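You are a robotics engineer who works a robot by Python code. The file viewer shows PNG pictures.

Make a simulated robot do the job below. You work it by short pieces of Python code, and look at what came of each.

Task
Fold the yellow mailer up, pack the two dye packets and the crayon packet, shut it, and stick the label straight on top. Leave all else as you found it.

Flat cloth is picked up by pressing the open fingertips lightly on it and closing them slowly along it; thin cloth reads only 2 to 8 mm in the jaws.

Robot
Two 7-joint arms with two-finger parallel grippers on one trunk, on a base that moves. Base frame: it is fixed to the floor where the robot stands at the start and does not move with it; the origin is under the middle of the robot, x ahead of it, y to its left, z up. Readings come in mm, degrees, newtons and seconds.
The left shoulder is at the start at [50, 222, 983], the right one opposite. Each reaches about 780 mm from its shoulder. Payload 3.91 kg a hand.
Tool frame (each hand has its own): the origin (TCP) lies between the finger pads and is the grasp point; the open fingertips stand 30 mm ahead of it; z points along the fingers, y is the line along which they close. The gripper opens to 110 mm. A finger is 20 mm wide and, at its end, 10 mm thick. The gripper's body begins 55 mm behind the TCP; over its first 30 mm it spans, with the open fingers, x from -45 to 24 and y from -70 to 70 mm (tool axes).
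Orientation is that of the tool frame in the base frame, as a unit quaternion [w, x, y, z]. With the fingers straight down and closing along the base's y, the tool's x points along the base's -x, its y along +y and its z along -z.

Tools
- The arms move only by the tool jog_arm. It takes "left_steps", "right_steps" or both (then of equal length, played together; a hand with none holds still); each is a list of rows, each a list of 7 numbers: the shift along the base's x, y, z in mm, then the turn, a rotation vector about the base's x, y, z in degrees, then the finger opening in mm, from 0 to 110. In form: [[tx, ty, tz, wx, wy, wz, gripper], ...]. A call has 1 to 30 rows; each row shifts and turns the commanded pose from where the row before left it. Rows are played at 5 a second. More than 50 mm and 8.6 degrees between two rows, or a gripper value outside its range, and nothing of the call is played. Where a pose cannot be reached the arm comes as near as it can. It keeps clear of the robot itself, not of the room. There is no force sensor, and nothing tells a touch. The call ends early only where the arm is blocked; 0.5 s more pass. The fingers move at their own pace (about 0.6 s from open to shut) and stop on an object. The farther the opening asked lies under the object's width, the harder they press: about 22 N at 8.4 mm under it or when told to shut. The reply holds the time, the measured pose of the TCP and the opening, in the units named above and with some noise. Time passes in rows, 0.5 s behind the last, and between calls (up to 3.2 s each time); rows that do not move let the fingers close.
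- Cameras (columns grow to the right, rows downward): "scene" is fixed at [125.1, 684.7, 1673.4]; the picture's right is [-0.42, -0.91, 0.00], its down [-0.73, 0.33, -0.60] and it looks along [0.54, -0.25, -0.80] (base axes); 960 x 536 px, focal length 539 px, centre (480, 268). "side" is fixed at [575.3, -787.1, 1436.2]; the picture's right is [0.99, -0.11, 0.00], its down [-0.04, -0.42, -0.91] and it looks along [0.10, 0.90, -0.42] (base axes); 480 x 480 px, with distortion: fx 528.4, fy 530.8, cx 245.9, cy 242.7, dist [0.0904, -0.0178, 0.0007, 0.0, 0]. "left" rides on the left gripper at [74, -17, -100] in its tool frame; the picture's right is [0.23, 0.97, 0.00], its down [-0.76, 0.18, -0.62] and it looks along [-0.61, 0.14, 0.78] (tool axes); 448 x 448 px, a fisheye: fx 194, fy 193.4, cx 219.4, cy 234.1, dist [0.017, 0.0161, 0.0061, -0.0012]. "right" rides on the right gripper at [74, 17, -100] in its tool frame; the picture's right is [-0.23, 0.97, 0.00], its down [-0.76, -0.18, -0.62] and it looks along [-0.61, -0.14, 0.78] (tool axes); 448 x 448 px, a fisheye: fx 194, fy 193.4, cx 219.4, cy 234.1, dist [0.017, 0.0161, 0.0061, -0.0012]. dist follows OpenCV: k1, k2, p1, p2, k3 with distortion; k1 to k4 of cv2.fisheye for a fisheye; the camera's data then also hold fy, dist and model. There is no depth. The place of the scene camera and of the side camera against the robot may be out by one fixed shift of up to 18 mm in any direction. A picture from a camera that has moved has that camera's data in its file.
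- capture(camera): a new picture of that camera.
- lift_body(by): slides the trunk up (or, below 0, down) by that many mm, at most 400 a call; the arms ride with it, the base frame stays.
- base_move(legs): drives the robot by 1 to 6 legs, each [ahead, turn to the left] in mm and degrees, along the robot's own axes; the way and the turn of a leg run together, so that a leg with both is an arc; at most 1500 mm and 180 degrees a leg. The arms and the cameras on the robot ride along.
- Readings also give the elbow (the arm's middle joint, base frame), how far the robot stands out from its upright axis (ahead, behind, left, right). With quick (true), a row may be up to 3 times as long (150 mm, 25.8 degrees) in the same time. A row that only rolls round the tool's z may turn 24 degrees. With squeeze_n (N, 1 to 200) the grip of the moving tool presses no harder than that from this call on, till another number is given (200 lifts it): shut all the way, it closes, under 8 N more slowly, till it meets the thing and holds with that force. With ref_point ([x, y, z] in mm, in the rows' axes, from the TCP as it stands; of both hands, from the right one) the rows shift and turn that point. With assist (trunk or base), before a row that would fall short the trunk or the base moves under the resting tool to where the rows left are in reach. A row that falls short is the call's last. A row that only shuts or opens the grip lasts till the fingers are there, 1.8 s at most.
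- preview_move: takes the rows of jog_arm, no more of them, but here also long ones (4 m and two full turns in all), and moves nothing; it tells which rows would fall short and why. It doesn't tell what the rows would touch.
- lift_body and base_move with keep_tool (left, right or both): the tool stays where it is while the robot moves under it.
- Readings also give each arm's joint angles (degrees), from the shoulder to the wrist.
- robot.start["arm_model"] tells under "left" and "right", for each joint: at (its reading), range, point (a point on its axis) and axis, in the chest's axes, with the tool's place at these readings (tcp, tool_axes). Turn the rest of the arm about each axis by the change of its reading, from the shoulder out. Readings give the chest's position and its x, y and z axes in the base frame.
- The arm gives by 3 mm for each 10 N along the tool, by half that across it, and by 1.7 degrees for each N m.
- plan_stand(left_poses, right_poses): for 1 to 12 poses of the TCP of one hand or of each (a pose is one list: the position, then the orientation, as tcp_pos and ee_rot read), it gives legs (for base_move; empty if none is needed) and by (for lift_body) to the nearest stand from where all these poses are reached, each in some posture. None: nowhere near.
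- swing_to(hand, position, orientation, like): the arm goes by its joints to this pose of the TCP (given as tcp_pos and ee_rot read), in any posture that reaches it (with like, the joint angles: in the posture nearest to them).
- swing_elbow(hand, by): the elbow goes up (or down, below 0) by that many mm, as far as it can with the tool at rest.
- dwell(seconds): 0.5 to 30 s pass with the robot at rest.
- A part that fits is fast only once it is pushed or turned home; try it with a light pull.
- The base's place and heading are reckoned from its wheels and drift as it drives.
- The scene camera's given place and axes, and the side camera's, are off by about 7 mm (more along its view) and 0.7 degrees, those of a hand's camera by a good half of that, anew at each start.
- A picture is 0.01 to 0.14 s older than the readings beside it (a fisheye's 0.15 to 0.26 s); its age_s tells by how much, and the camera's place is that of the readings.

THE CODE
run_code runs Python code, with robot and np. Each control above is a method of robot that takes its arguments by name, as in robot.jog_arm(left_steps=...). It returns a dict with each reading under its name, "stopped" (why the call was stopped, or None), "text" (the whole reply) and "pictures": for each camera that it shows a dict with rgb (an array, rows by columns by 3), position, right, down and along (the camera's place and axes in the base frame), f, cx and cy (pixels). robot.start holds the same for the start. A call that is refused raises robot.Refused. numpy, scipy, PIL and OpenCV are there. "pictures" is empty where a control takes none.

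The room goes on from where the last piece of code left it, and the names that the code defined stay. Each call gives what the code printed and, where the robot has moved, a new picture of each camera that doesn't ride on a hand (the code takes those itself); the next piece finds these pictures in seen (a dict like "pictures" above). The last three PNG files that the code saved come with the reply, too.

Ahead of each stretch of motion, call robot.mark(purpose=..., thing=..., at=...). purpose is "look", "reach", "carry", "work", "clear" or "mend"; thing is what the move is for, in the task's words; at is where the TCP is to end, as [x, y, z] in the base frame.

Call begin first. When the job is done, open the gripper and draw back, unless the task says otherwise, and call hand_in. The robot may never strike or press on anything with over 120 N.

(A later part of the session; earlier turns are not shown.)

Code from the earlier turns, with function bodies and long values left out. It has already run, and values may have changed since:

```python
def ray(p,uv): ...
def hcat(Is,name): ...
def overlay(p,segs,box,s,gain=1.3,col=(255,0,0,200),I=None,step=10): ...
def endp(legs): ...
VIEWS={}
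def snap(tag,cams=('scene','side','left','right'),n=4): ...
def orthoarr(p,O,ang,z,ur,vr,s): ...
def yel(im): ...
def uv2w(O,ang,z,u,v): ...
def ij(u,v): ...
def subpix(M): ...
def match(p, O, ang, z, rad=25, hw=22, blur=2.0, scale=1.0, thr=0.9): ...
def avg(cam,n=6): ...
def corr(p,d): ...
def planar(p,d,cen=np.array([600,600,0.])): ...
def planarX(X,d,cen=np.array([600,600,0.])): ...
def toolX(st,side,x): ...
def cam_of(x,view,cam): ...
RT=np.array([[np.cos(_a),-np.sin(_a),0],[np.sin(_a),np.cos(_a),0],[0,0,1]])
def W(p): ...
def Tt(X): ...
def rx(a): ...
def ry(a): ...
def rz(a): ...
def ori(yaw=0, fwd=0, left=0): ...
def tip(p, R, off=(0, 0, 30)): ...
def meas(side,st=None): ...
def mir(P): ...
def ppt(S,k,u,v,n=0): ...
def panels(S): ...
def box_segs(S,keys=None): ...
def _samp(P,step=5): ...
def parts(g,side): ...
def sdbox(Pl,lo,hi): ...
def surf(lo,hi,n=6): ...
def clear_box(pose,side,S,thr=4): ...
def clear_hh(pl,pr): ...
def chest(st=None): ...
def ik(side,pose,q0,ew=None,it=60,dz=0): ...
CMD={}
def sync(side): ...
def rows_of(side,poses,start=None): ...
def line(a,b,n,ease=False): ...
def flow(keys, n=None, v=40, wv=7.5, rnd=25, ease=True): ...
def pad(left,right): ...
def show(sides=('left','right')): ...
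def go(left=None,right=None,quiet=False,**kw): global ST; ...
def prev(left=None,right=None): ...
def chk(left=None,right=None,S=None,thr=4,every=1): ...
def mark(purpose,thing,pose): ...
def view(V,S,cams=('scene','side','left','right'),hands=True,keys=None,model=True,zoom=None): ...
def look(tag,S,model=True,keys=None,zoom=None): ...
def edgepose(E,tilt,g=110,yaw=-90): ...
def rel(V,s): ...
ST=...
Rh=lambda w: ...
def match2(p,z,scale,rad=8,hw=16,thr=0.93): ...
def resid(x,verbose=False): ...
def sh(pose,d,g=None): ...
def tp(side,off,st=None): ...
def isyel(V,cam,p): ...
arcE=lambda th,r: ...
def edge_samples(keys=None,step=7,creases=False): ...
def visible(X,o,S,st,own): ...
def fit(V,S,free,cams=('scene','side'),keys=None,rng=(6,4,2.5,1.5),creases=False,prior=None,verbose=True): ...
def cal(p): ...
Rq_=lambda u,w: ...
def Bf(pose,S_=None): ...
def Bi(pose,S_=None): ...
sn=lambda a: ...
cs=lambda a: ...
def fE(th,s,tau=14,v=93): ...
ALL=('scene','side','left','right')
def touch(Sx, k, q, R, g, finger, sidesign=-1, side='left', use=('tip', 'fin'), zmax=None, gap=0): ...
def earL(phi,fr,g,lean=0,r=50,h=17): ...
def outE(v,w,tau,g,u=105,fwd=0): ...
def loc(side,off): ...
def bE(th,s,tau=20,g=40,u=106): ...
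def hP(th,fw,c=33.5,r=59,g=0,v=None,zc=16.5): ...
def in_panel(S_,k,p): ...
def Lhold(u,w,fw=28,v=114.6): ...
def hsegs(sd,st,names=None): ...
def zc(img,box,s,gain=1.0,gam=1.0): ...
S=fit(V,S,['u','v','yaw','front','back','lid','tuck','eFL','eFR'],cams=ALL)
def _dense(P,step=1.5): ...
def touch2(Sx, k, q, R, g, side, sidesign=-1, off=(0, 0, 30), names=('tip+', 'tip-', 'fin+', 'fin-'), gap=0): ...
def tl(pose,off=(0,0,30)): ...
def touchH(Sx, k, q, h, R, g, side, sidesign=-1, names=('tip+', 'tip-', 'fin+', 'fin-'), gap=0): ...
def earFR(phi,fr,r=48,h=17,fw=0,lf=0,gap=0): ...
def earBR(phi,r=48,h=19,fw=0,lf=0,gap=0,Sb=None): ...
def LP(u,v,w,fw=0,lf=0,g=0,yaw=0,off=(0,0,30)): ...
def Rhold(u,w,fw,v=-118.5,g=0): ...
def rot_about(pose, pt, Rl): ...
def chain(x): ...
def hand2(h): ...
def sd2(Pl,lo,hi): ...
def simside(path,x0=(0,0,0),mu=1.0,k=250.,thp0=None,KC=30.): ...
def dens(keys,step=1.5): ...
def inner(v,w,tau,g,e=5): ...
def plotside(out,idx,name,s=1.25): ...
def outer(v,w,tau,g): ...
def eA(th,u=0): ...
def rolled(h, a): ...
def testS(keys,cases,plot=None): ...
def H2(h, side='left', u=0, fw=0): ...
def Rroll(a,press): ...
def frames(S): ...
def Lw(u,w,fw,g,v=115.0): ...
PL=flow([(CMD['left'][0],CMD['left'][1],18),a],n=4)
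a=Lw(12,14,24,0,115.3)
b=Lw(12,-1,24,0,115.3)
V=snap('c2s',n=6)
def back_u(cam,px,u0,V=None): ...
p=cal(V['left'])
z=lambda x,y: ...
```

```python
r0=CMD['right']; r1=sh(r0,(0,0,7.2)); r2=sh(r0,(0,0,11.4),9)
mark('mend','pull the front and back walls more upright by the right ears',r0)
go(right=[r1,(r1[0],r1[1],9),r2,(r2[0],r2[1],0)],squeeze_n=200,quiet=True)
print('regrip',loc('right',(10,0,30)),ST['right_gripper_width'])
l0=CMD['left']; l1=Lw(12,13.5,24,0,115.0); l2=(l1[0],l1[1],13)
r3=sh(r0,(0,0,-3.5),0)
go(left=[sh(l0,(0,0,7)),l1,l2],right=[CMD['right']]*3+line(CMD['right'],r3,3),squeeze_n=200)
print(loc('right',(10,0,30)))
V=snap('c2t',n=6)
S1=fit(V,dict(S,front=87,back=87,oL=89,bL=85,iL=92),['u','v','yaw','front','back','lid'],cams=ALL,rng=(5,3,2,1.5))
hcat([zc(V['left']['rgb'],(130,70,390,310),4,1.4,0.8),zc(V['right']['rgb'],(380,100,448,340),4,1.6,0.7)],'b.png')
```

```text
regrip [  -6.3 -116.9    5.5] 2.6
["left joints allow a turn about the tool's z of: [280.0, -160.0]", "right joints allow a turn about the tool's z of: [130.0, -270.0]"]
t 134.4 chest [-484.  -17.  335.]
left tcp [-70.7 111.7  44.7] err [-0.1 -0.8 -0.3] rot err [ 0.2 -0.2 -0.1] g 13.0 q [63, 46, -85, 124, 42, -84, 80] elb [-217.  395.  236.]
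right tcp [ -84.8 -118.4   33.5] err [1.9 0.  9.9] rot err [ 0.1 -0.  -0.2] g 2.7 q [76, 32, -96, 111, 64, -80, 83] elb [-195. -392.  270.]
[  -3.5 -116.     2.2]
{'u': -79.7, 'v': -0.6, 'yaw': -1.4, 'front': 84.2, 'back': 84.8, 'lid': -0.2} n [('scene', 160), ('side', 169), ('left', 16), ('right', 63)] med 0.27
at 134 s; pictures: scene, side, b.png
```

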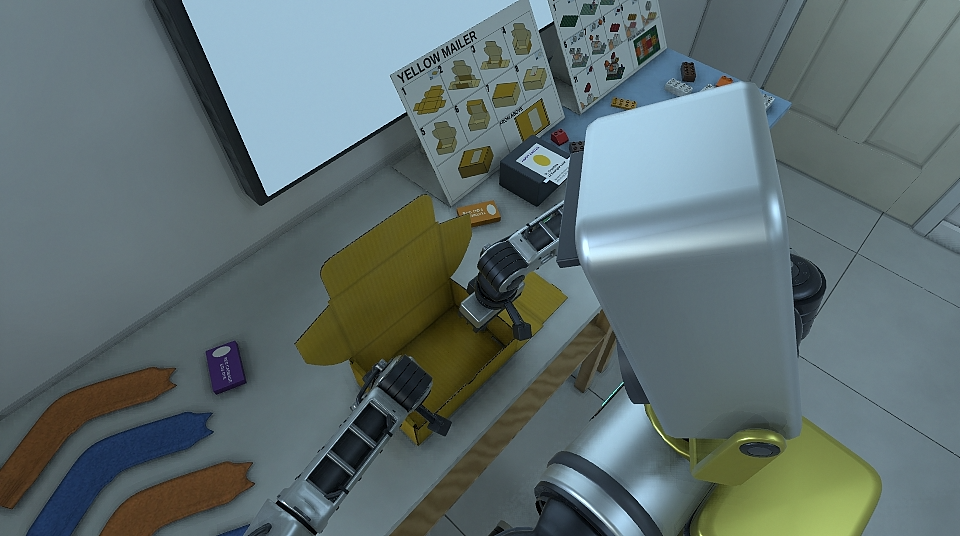

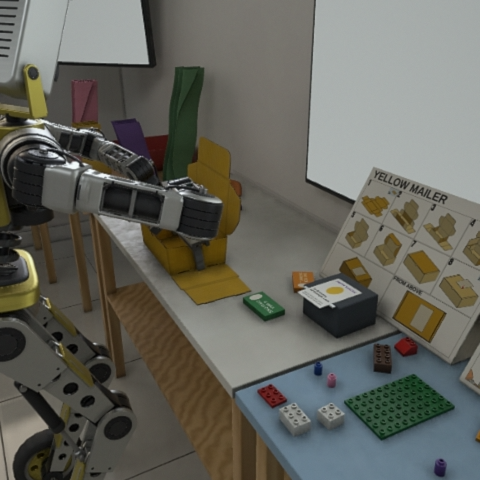

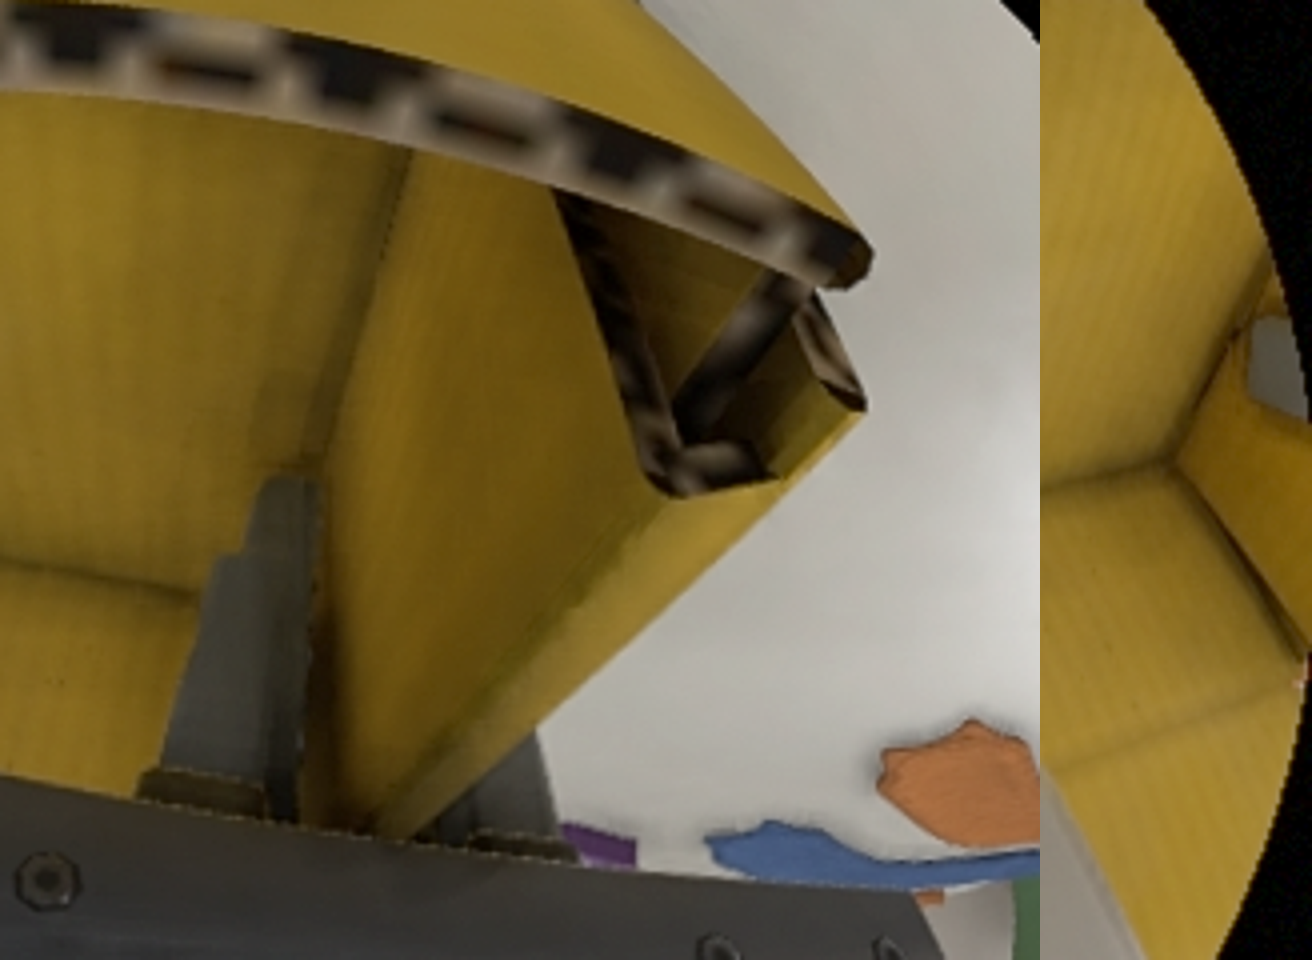

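```python
for k in ('c2i','c2o','c2q','c2s','c2t'):
    Sx=dict(S,front=85,back=85,oL=89 if k!='c2i' else 0,bL=70 if k!='c2i' else 0,iL=110 if k>'c2p' else (10 if k=='c2o' else 3))
    print(k,end=' '); fit(VIEWS[k],Sx,['u','v','yaw','front','back','lid'],cams=('scene','side'),keys=['front','back','lid','tuck','dL','dR','oR','iR','eFR','eBR'],rng=(3,2,1.5))
def dif(a,b,cam,box,s):
    A=VIEWS[a][cam]['rgb'].astype(float).mean(2); B=VIEWS[b][cam]['rgb'].astype(float).mean(2)
    return zc(np.stack([A,B,B],2),box,s,1.6,0.9)
dif('c2s','c2t','scene',(285,180,585,460),3.5).save('a.png'); dif('c2s','c2t','side',(130,125,260,310),5).save('b.png')
hcat([zc(VIEWS[k]['right']['rgb'],(120,60,300,290),4,1.4,0.8) for k in ('c2s','c2t')],'c.png')
```

```text
c2i {'u': -82.1, 'v': -1.2, 'yaw': -2.2, 'front': 83.5, 'back': 84.0, 'lid': -0.4} n [('scene', 157), ('side', 165)] med 0.25
c2o {'u': -81.3, 'v': -1.6, 'yaw': -1.9, 'front': 83.2, 'back': 83.7, 'lid': 0.0} n [('scene', 132), ('side', 170)] med 0.26
c2q {'u': -81.0, 'v': -1.5, 'yaw': -2.0, 'front': 83.4, 'back': 84.7, 'lid': -0.6} n [('scene', 141), ('side', 165)] med 0.29
c2s {'u': -81.2, 'v': -1.4, 'yaw': -2.0, 'front': 83.7, 'back': 84.8, 'lid': -0.6} n [('scene', 152), ('side', 161)] med 0.27
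c2t {'u': -79.7, 'v': -0.7, 'yaw': -1.4, 'front': 83.9, 'back': 84.8, 'lid': -0.2} n [('scene', 148), ('side', 170)] med 0.28
at 134 s; pictures: a.png, b.png, c.png
```

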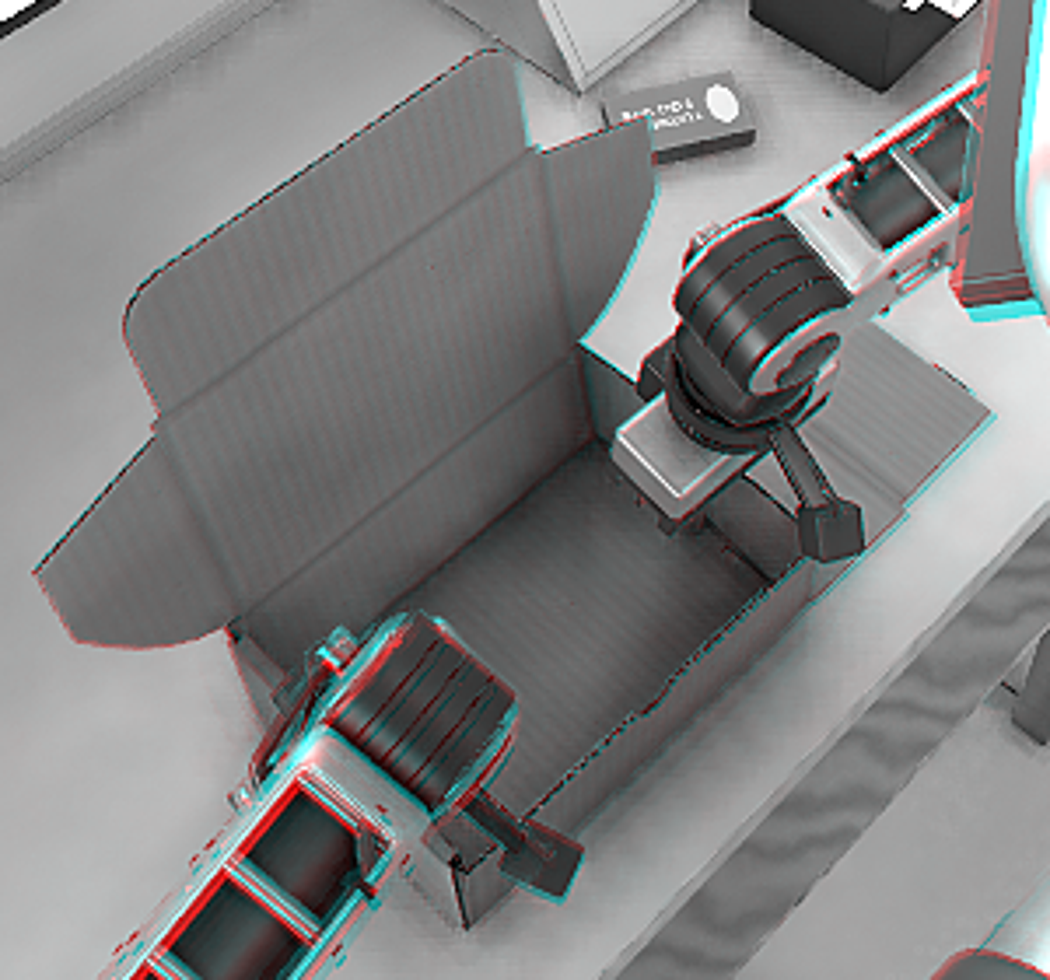

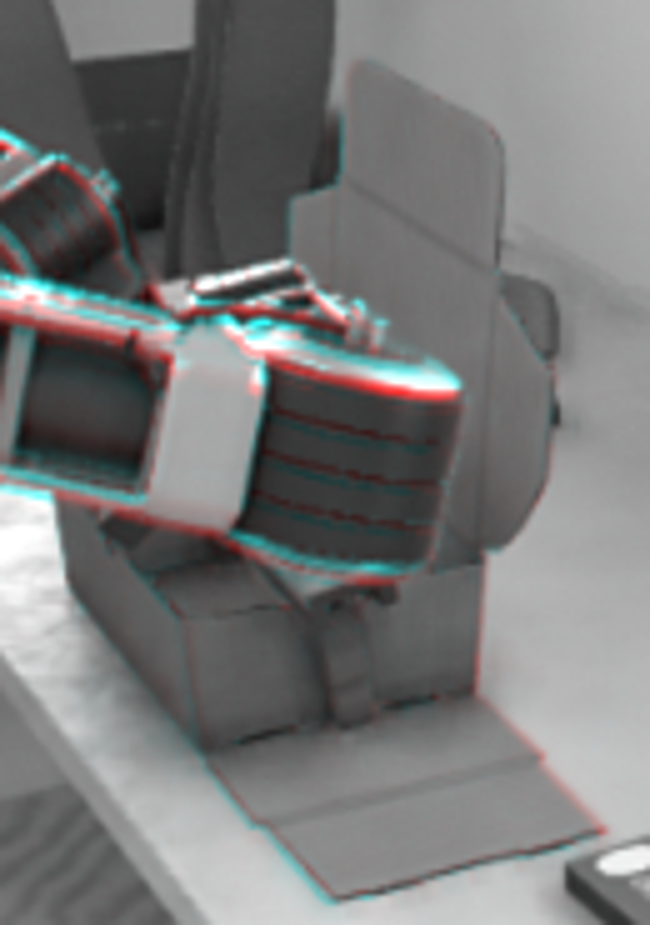

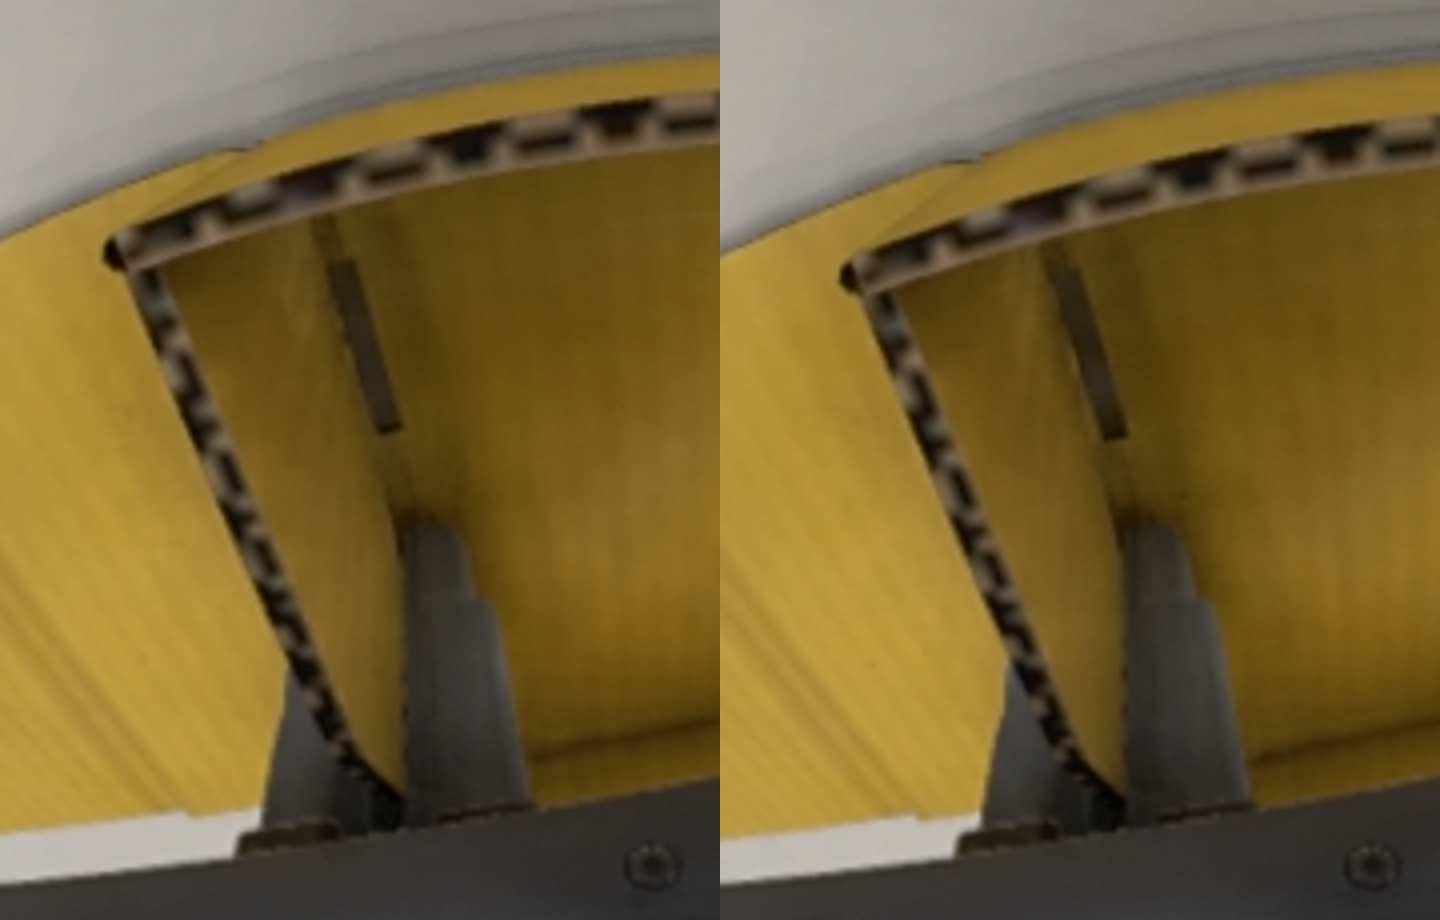

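```python
S.update(u=-80.3,v=-1.3,yaw=-1.6,front=84,back=84.8)
print(loc('left',(10,0,30)),tl(CMD['left'],(10,0,30)))
def Lw2(u,w,fw,g,v,lf): return LP(u,v,w,fw,lf,g,off=(10,0,30))
a=Lw2(10,13.5,24,0,117.3,3)
mark('work','press the left inner wall out and its top down',a)
go(left=[(a[0],a[1],13),a],squeeze_n=200); print(loc('left',(10,0,30)),loc('left',(24,0,-55)))
V=snap('c2u',n=4); I1=zc(V['left']['rgb'],(190,70,390,310),4,1.4,0.8)
b=Lw2(10,-4,24,0,117.3,3)
go(left=line(a,b,4),squeeze_n=8)
print(loc('left',(10,0,30)),loc('left',(24,0,-55)))
V=snap('c2v',n=6)
hcat([I1,zc(V['left']['rgb'],(190,70,390,310),4,1.4,0.8),zc(V['right']['rgb'],(380,100,448,340),4,1.6,0.7)],'b.png')
```

```text
[  9.7 113.3  13.2] [  9.6 114.   13.5]
["left joints allow a turn about the tool's z of: [280.0, -160.0]"]
t 135.1 chest [-484.  -17.  335.]
left tcp [-70.1 114.1  46.4] err [ 0.  -0.   1.5] rot err [-1.5 -0.1 -0.3] g 9.1 q [64, 45, -86, 123, 43, -85, 80] elb [-211.  392.  236.]
right tcp [ -84.9 -118.2   33.5] err [1.8 0.1 9.9] rot err [ 0.3 -0.1 -0.2] g 2.6 q [76, 32, -96, 111, 64, -80, 82] elb [-193. -392.  269.]
[ 10.1 116.4  14.9] [-37.4 114.8  86.8]
["left joints allow a turn about the tool's z of: [290.0, -160.0]"]
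t 136.2 chest [-486.  -16.  335.]
left tcp [-69.4 113.7  39.5] err [ 0.7 -0.5 12.1] rot err [-1.3  0.  -0.1] g 10.3 q [63, 45, -86, 122, 42, -84, 79] elb [-217.  390.  232.]
right tcp [ -84.8 -118.    33.4] err [1.9 0.3 9.8] rot err [ 0.  -0.3 -0.2] g 2.6 q [76, 32, -96, 110, 64, -80, 82] elb [-196. -391.  268.]
[ 10.8 116.1   8. ] [-36.6 114.1  79.9]
at 136 s; pictures: scene, side, b.png
```

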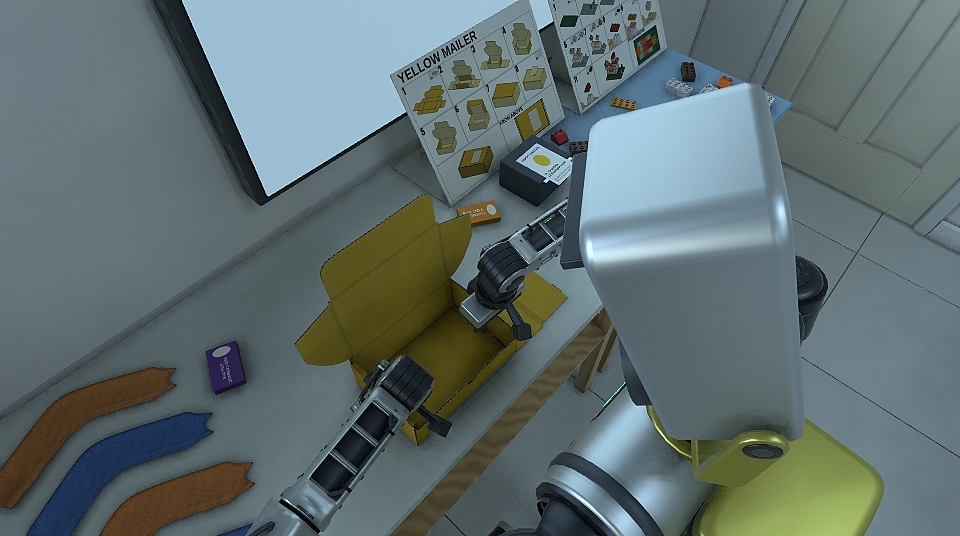

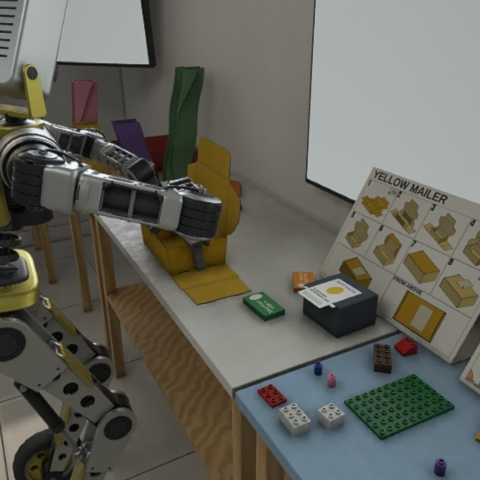

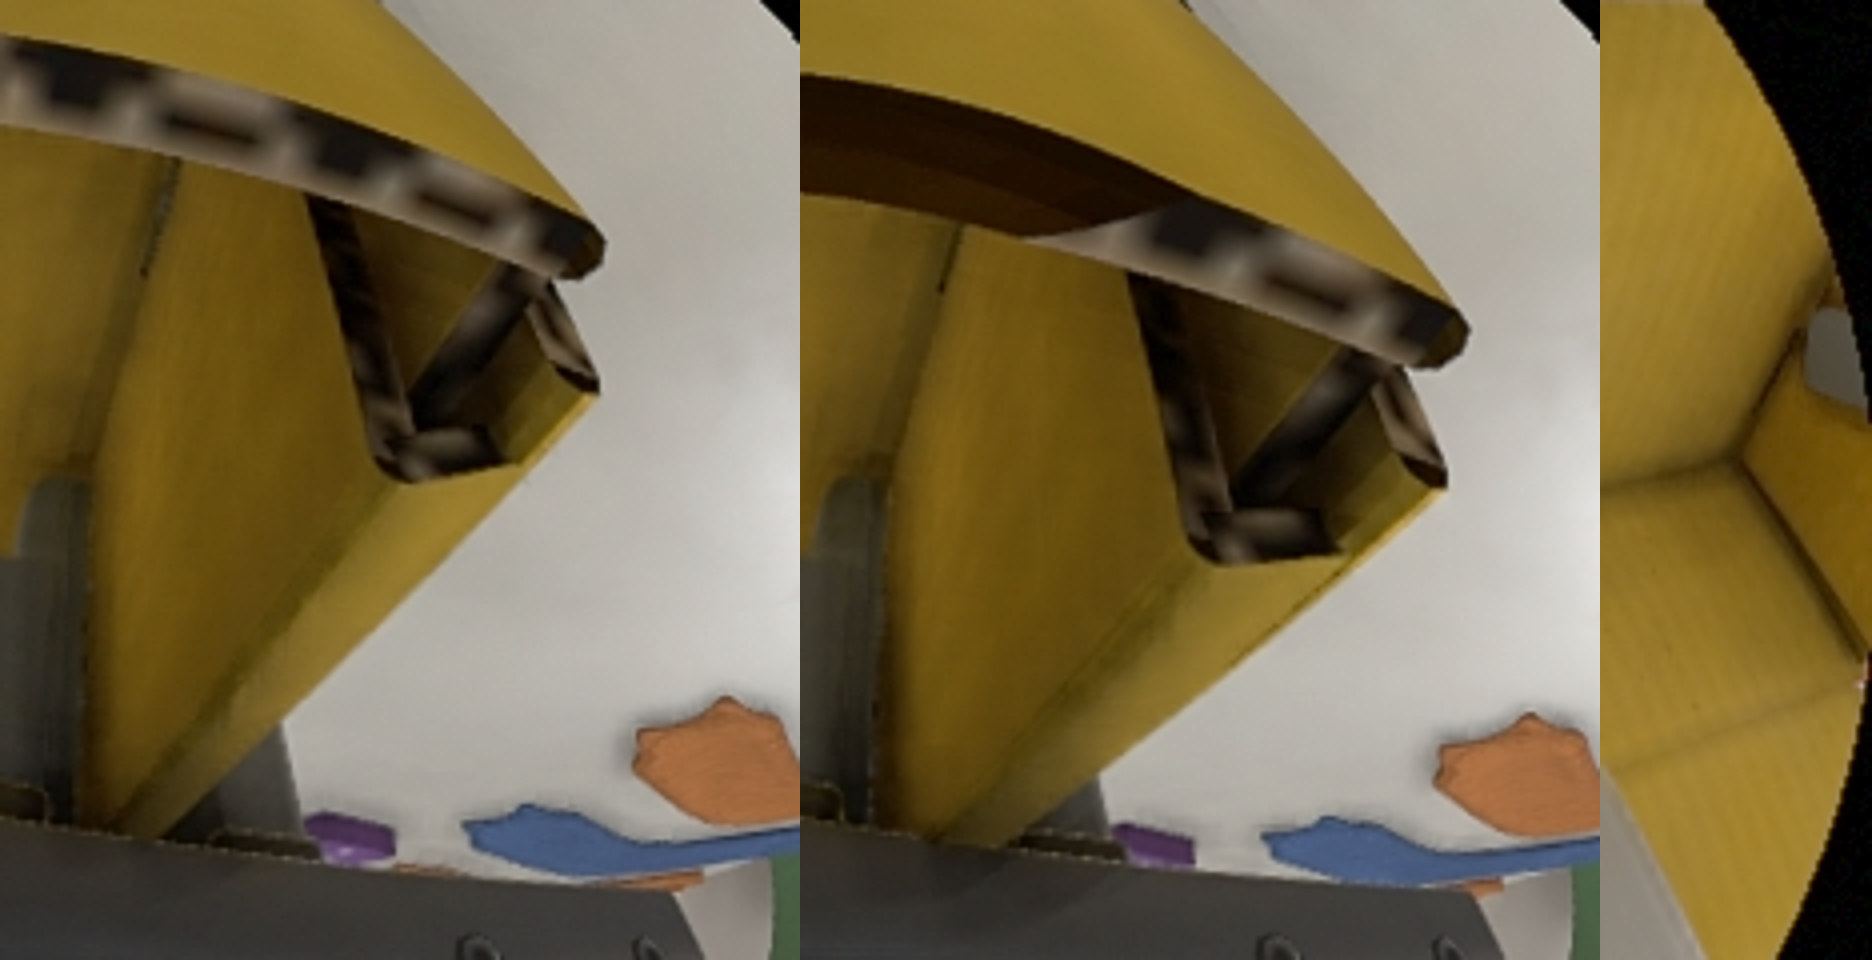

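```python
z=lambda x,y:(190+(x-800)/4,70+y/4)
for nm,q,u0 in (('inner wall box side low',(1128,272),-72.5),('inner wall box side top',(1186,535),-73.5),('bridge top in',(1228,565),-73.5),('bridge top out',(1340,553),-73.5),('bridge under in',(1228,511),-73.5),('bridge under out',(1320,508),-73.5),('outer top out',(1448,485),-77.5),('outer low out',(1405,368),-77.5)):
    print(nm,back_u('left',z(*q),u0))
z=lambda x,y:(190+x/4,70+y/4)
for nm,q,u0 in (('bridge top in',(415,483),-73.5),('bridge top out',(520,462),-73.5),('outer top out',(600,390),-77.5)):
    print('before',nm,back_u('left',z(*q),u0,VIEWS['c2u']))
print([l for l in ST['text'].split('\n') if not l.startswith(('left_','right_'))])
hcat([zc(VIEWS[k]['right']['rgb'],(395,140,448,240),9,1.8,0.7) for k in ('c2r','c2s','c2u','c2v')],'a.png')
hcat([zc(VIEWS[k]['left']['rgb'],(205,100,250,200),9,1.8,0.7) for k in ('c2r','c2s','c2u','c2v')],'b.png')
```

```text
inner wall box side low [-72.5 112.3  66.8]
inner wall box side top [-73.5 112.   82.9]
bridge top in [-73.5 113.4  83.7]
bridge top out [-73.5 118.6  81.9]
bridge under in [-73.5 113.8  81.4]
bridge under out [-73.5 118.2  80. ]
outer top out [-77.5 120.7  81.1]
outer low out [-77.5 121.2  75. ]
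before bridge top in [-73.5 114.4  84.1]
before bridge top out [-73.5 120.3  81. ]
before outer top out [-77.5 122.3  79.5]
['t: 136.2', "left joints allow a turn about the tool's z of: [290.0, -160.0]", 'trunk travel left (down, up): [-375.0, 108.0]', 'robot x, y, heading: [162.0, 396.7, 20.1]', 'stands out: [435.0, 293.0, 479.0, 421.0]', 'chest position: [159.3, 393.5, 1134.7]', 'chest axes: [[0.9384, 0.3454, 0.0029], [-0.3454, 0.9384, 0.0002], [-0.0027, -0.0012, 1.0]]']
at 136 s; pictures: a.png, b.png
```

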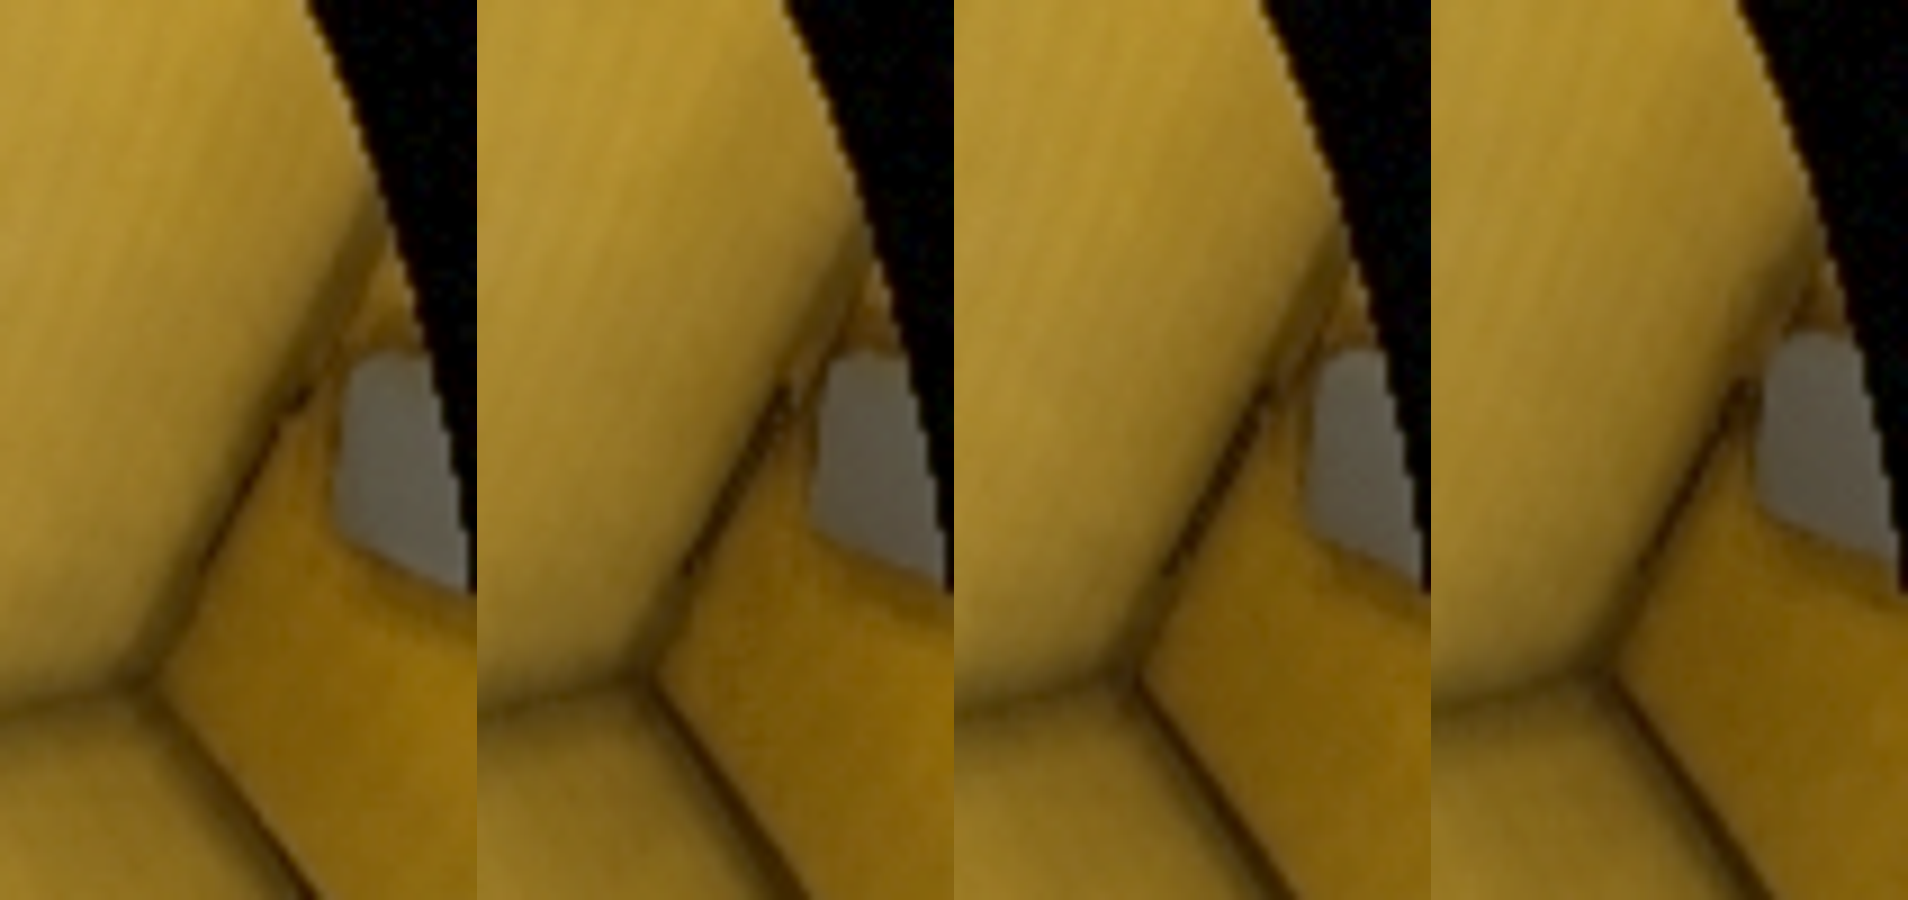

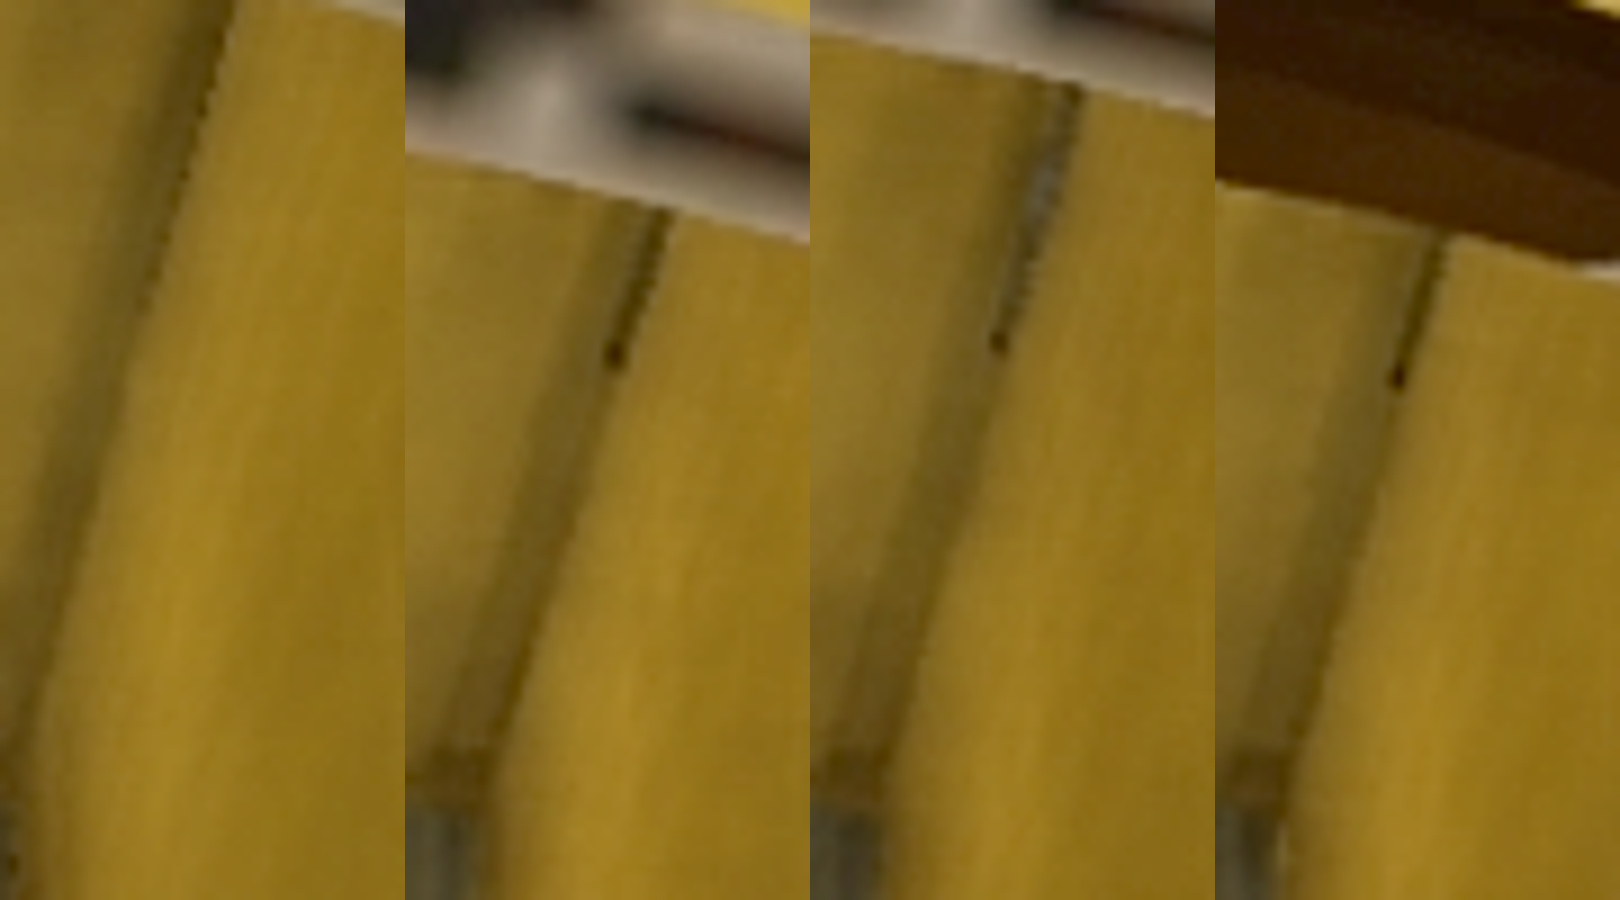

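```python
b=Lw2(10,-6,24,0,117.6,3.5)
go(left=[b,b],squeeze_n=200)
print(loc('left',(10,0,30)),loc('left',(24,0,-55)))
V=snap('c2w',n=4)
c=Lw2(10,13,24,20,115.6,1)
go(left=[Lw2(10,2,24,0,117.6,3.5),Lw2(10,9,24,14,117,2.5),c],squeeze_n=200)
V=snap('c2x',n=6)
hcat([zc(VIEWS[k]['left']['rgb'],(170,70,390,310),4,1.4,0.8) for k in('c2w','c2x')],'b.png')
hcat([zc(VIEWS[k]['right']['rgb'],(395,140,448,240),9,1.8,0.7) for k in ('c2r','c2v','c2w','c2x')],'a.png')
print([l for l in ST['text'].split('\n') if not l.startswith(('left_','right_'))])
```

```text
["left joints allow a turn about the tool's z of: [290.0, -160.0]"]
t 136.8 chest [-486.  -16.  334.]
left tcp [-69.5 113.6  39.1] err [ 0.6 -0.5 13.7] rot err [-2.   0.1 -0.2] g 9.6 q [62, 45, -86, 122, 42, -84, 79] elb [-215.  392.  232.]
right tcp [ -85.  -118.1   33.4] err [1.8 0.3 9.8] rot err [ 0.  -0.3 -0.2] g 2.6 q [76, 32, -96, 110, 64, -80, 82] elb [-196. -391.  268.]
[ 10.6 116.    7.6] [-36.7 114.3  79.6]
["left joints allow a turn about the tool's z of: [280.0, -160.0]"]
t 137.9 chest [-483.  -17.  335.]
left tcp [-70.3 113.5  45. ] err [-0.1 -0.   0.5] rot err [ 0.2 -0.2  0.1] g 19.9 q [63, 46, -85, 123, 42, -85, 80] elb [-214.  394.  235.]
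right tcp [ -85.  -118.1   33.4] err [1.8 0.3 9.8] rot err [ 0.  -0.3 -0.2] g 2.6 q [76, 32, -96, 111, 64, -80, 83] elb [-195. -394.  268.]
['t: 137.9', "left joints allow a turn about the tool's z of: [280.0, -160.0]", 'trunk travel left (down, up): [-375.0, 108.0]', 'robot x, y, heading: [162.0, 396.6, 20.1]', 'stands out: [435.0, 293.0, 482.0, 421.0]', 'chest position: [161.9, 393.9, 1135.0]', 'chest axes: [[0.9385, 0.3454, 0.0012], [-0.3454, 0.9385, -0.0002], [-0.0012, -0.0002, 1.0]]']
at 138 s; pictures: scene, side, b.png, a.png
```

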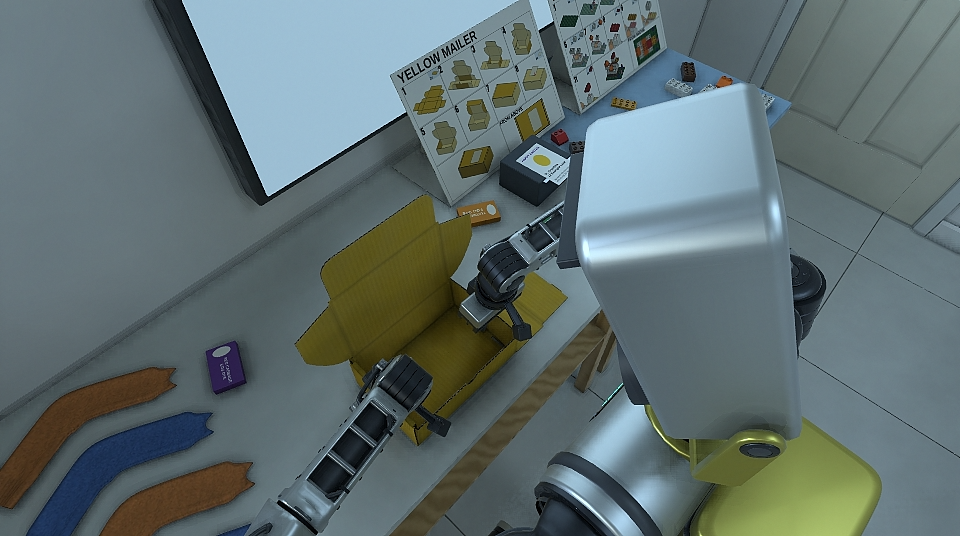

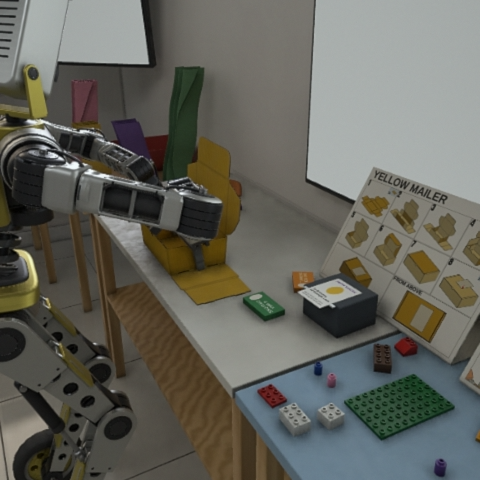

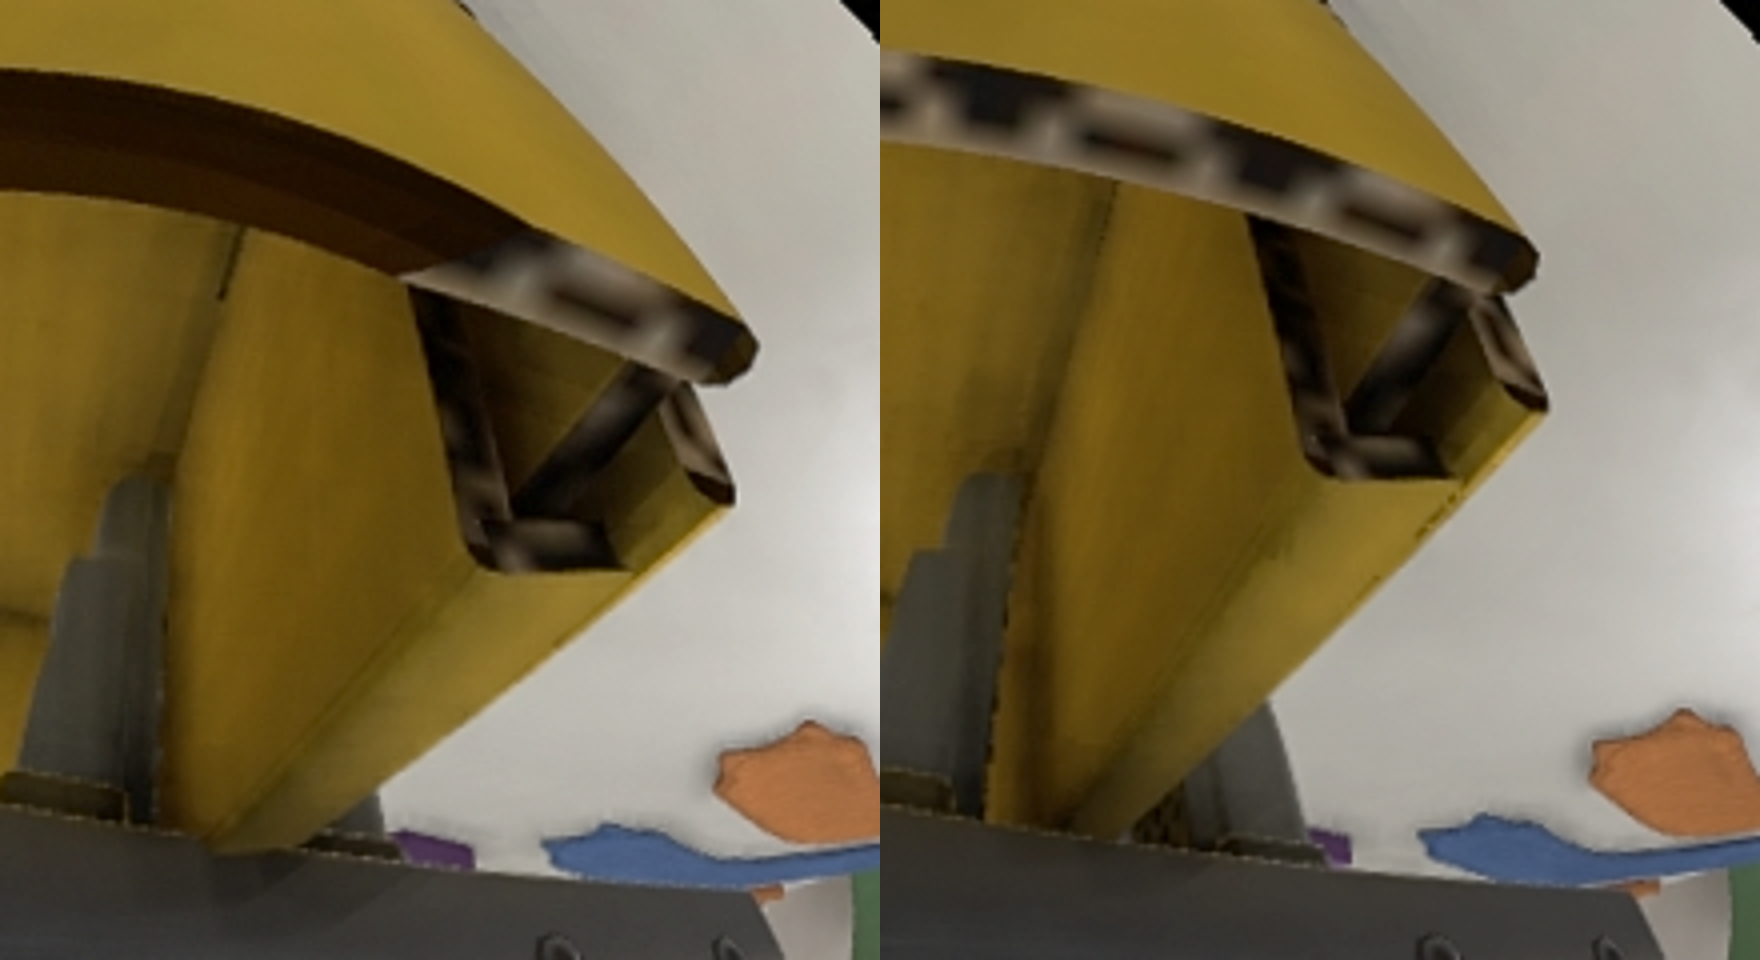

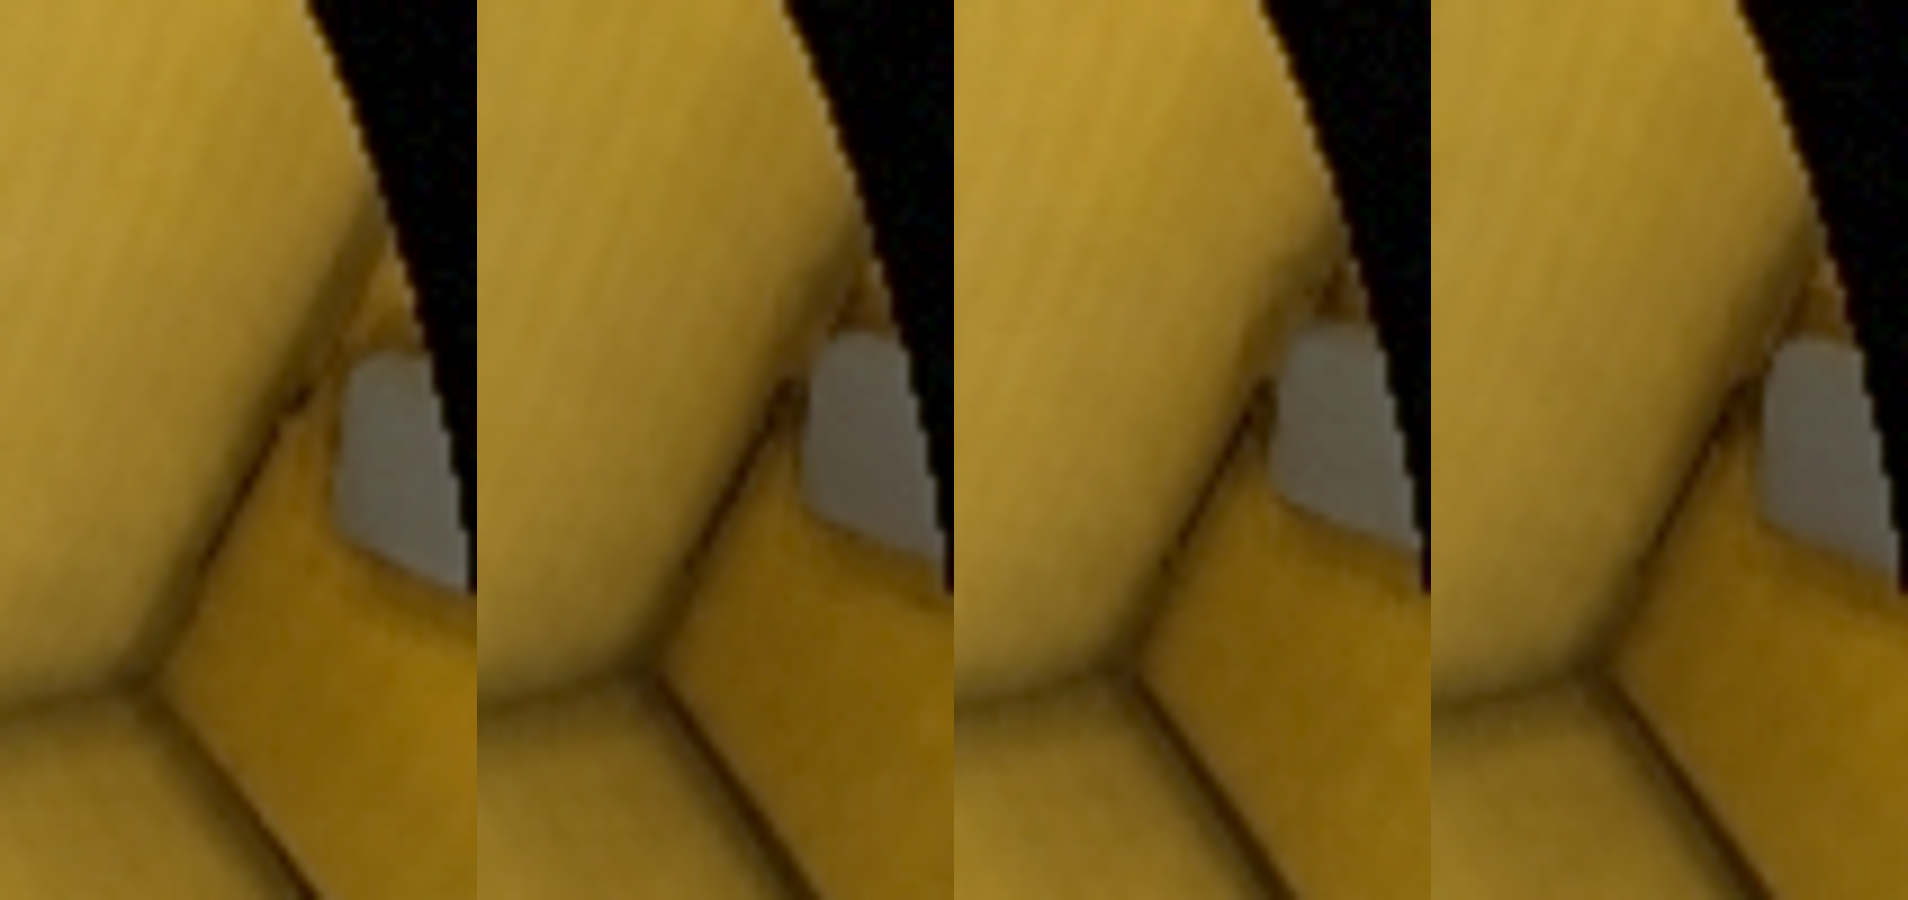

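```python
b=Lw2(10,-5,24,20,115.2,0)
mark('work','press the top of the left side wall home',b)
go(left=line(CMD['left'],b,3),squeeze_n=200)
print(loc('left',(10,0,30)),loc('left',(24,0,-55)))
V=snap('c2y',n=6)
hcat([zc(VIEWS[k]['left']['rgb'],(170,70,390,310),4,1.4,0.8) for k in('c2w','c2y')],'b.png')
hcat([zc(VIEWS[k]['right']['rgb'],(395,140,448,240),9,1.8,0.7) for k in ('c2s','c2w','c2x','c2y')],'a.png')
```

```text
["left joints allow a turn about the tool's z of: [290.0, -160.0]"]
t 138.8 chest [-484.  -16.  334.]
left tcp [-70.8 113.3  39. ] err [-0.6 -0.4 12.5] rot err [-0.3  0.4 -0.3] g 19.9 q [63, 46, -86, 123, 43, -82, 80] elb [-218.  396.  235.]
right tcp [ -85.  -118.1   33.3] err [1.8 0.3 9.7] rot err [ 0.  -0.3 -0.2] g 2.6 q [76, 32, -96, 111, 64, -80, 82] elb [-194. -392.  267.]
[  9.2 114.6   7.5] [-37.7 115.3  79.8]
at 139 s; pictures: scene, side, b.png, a.png
```

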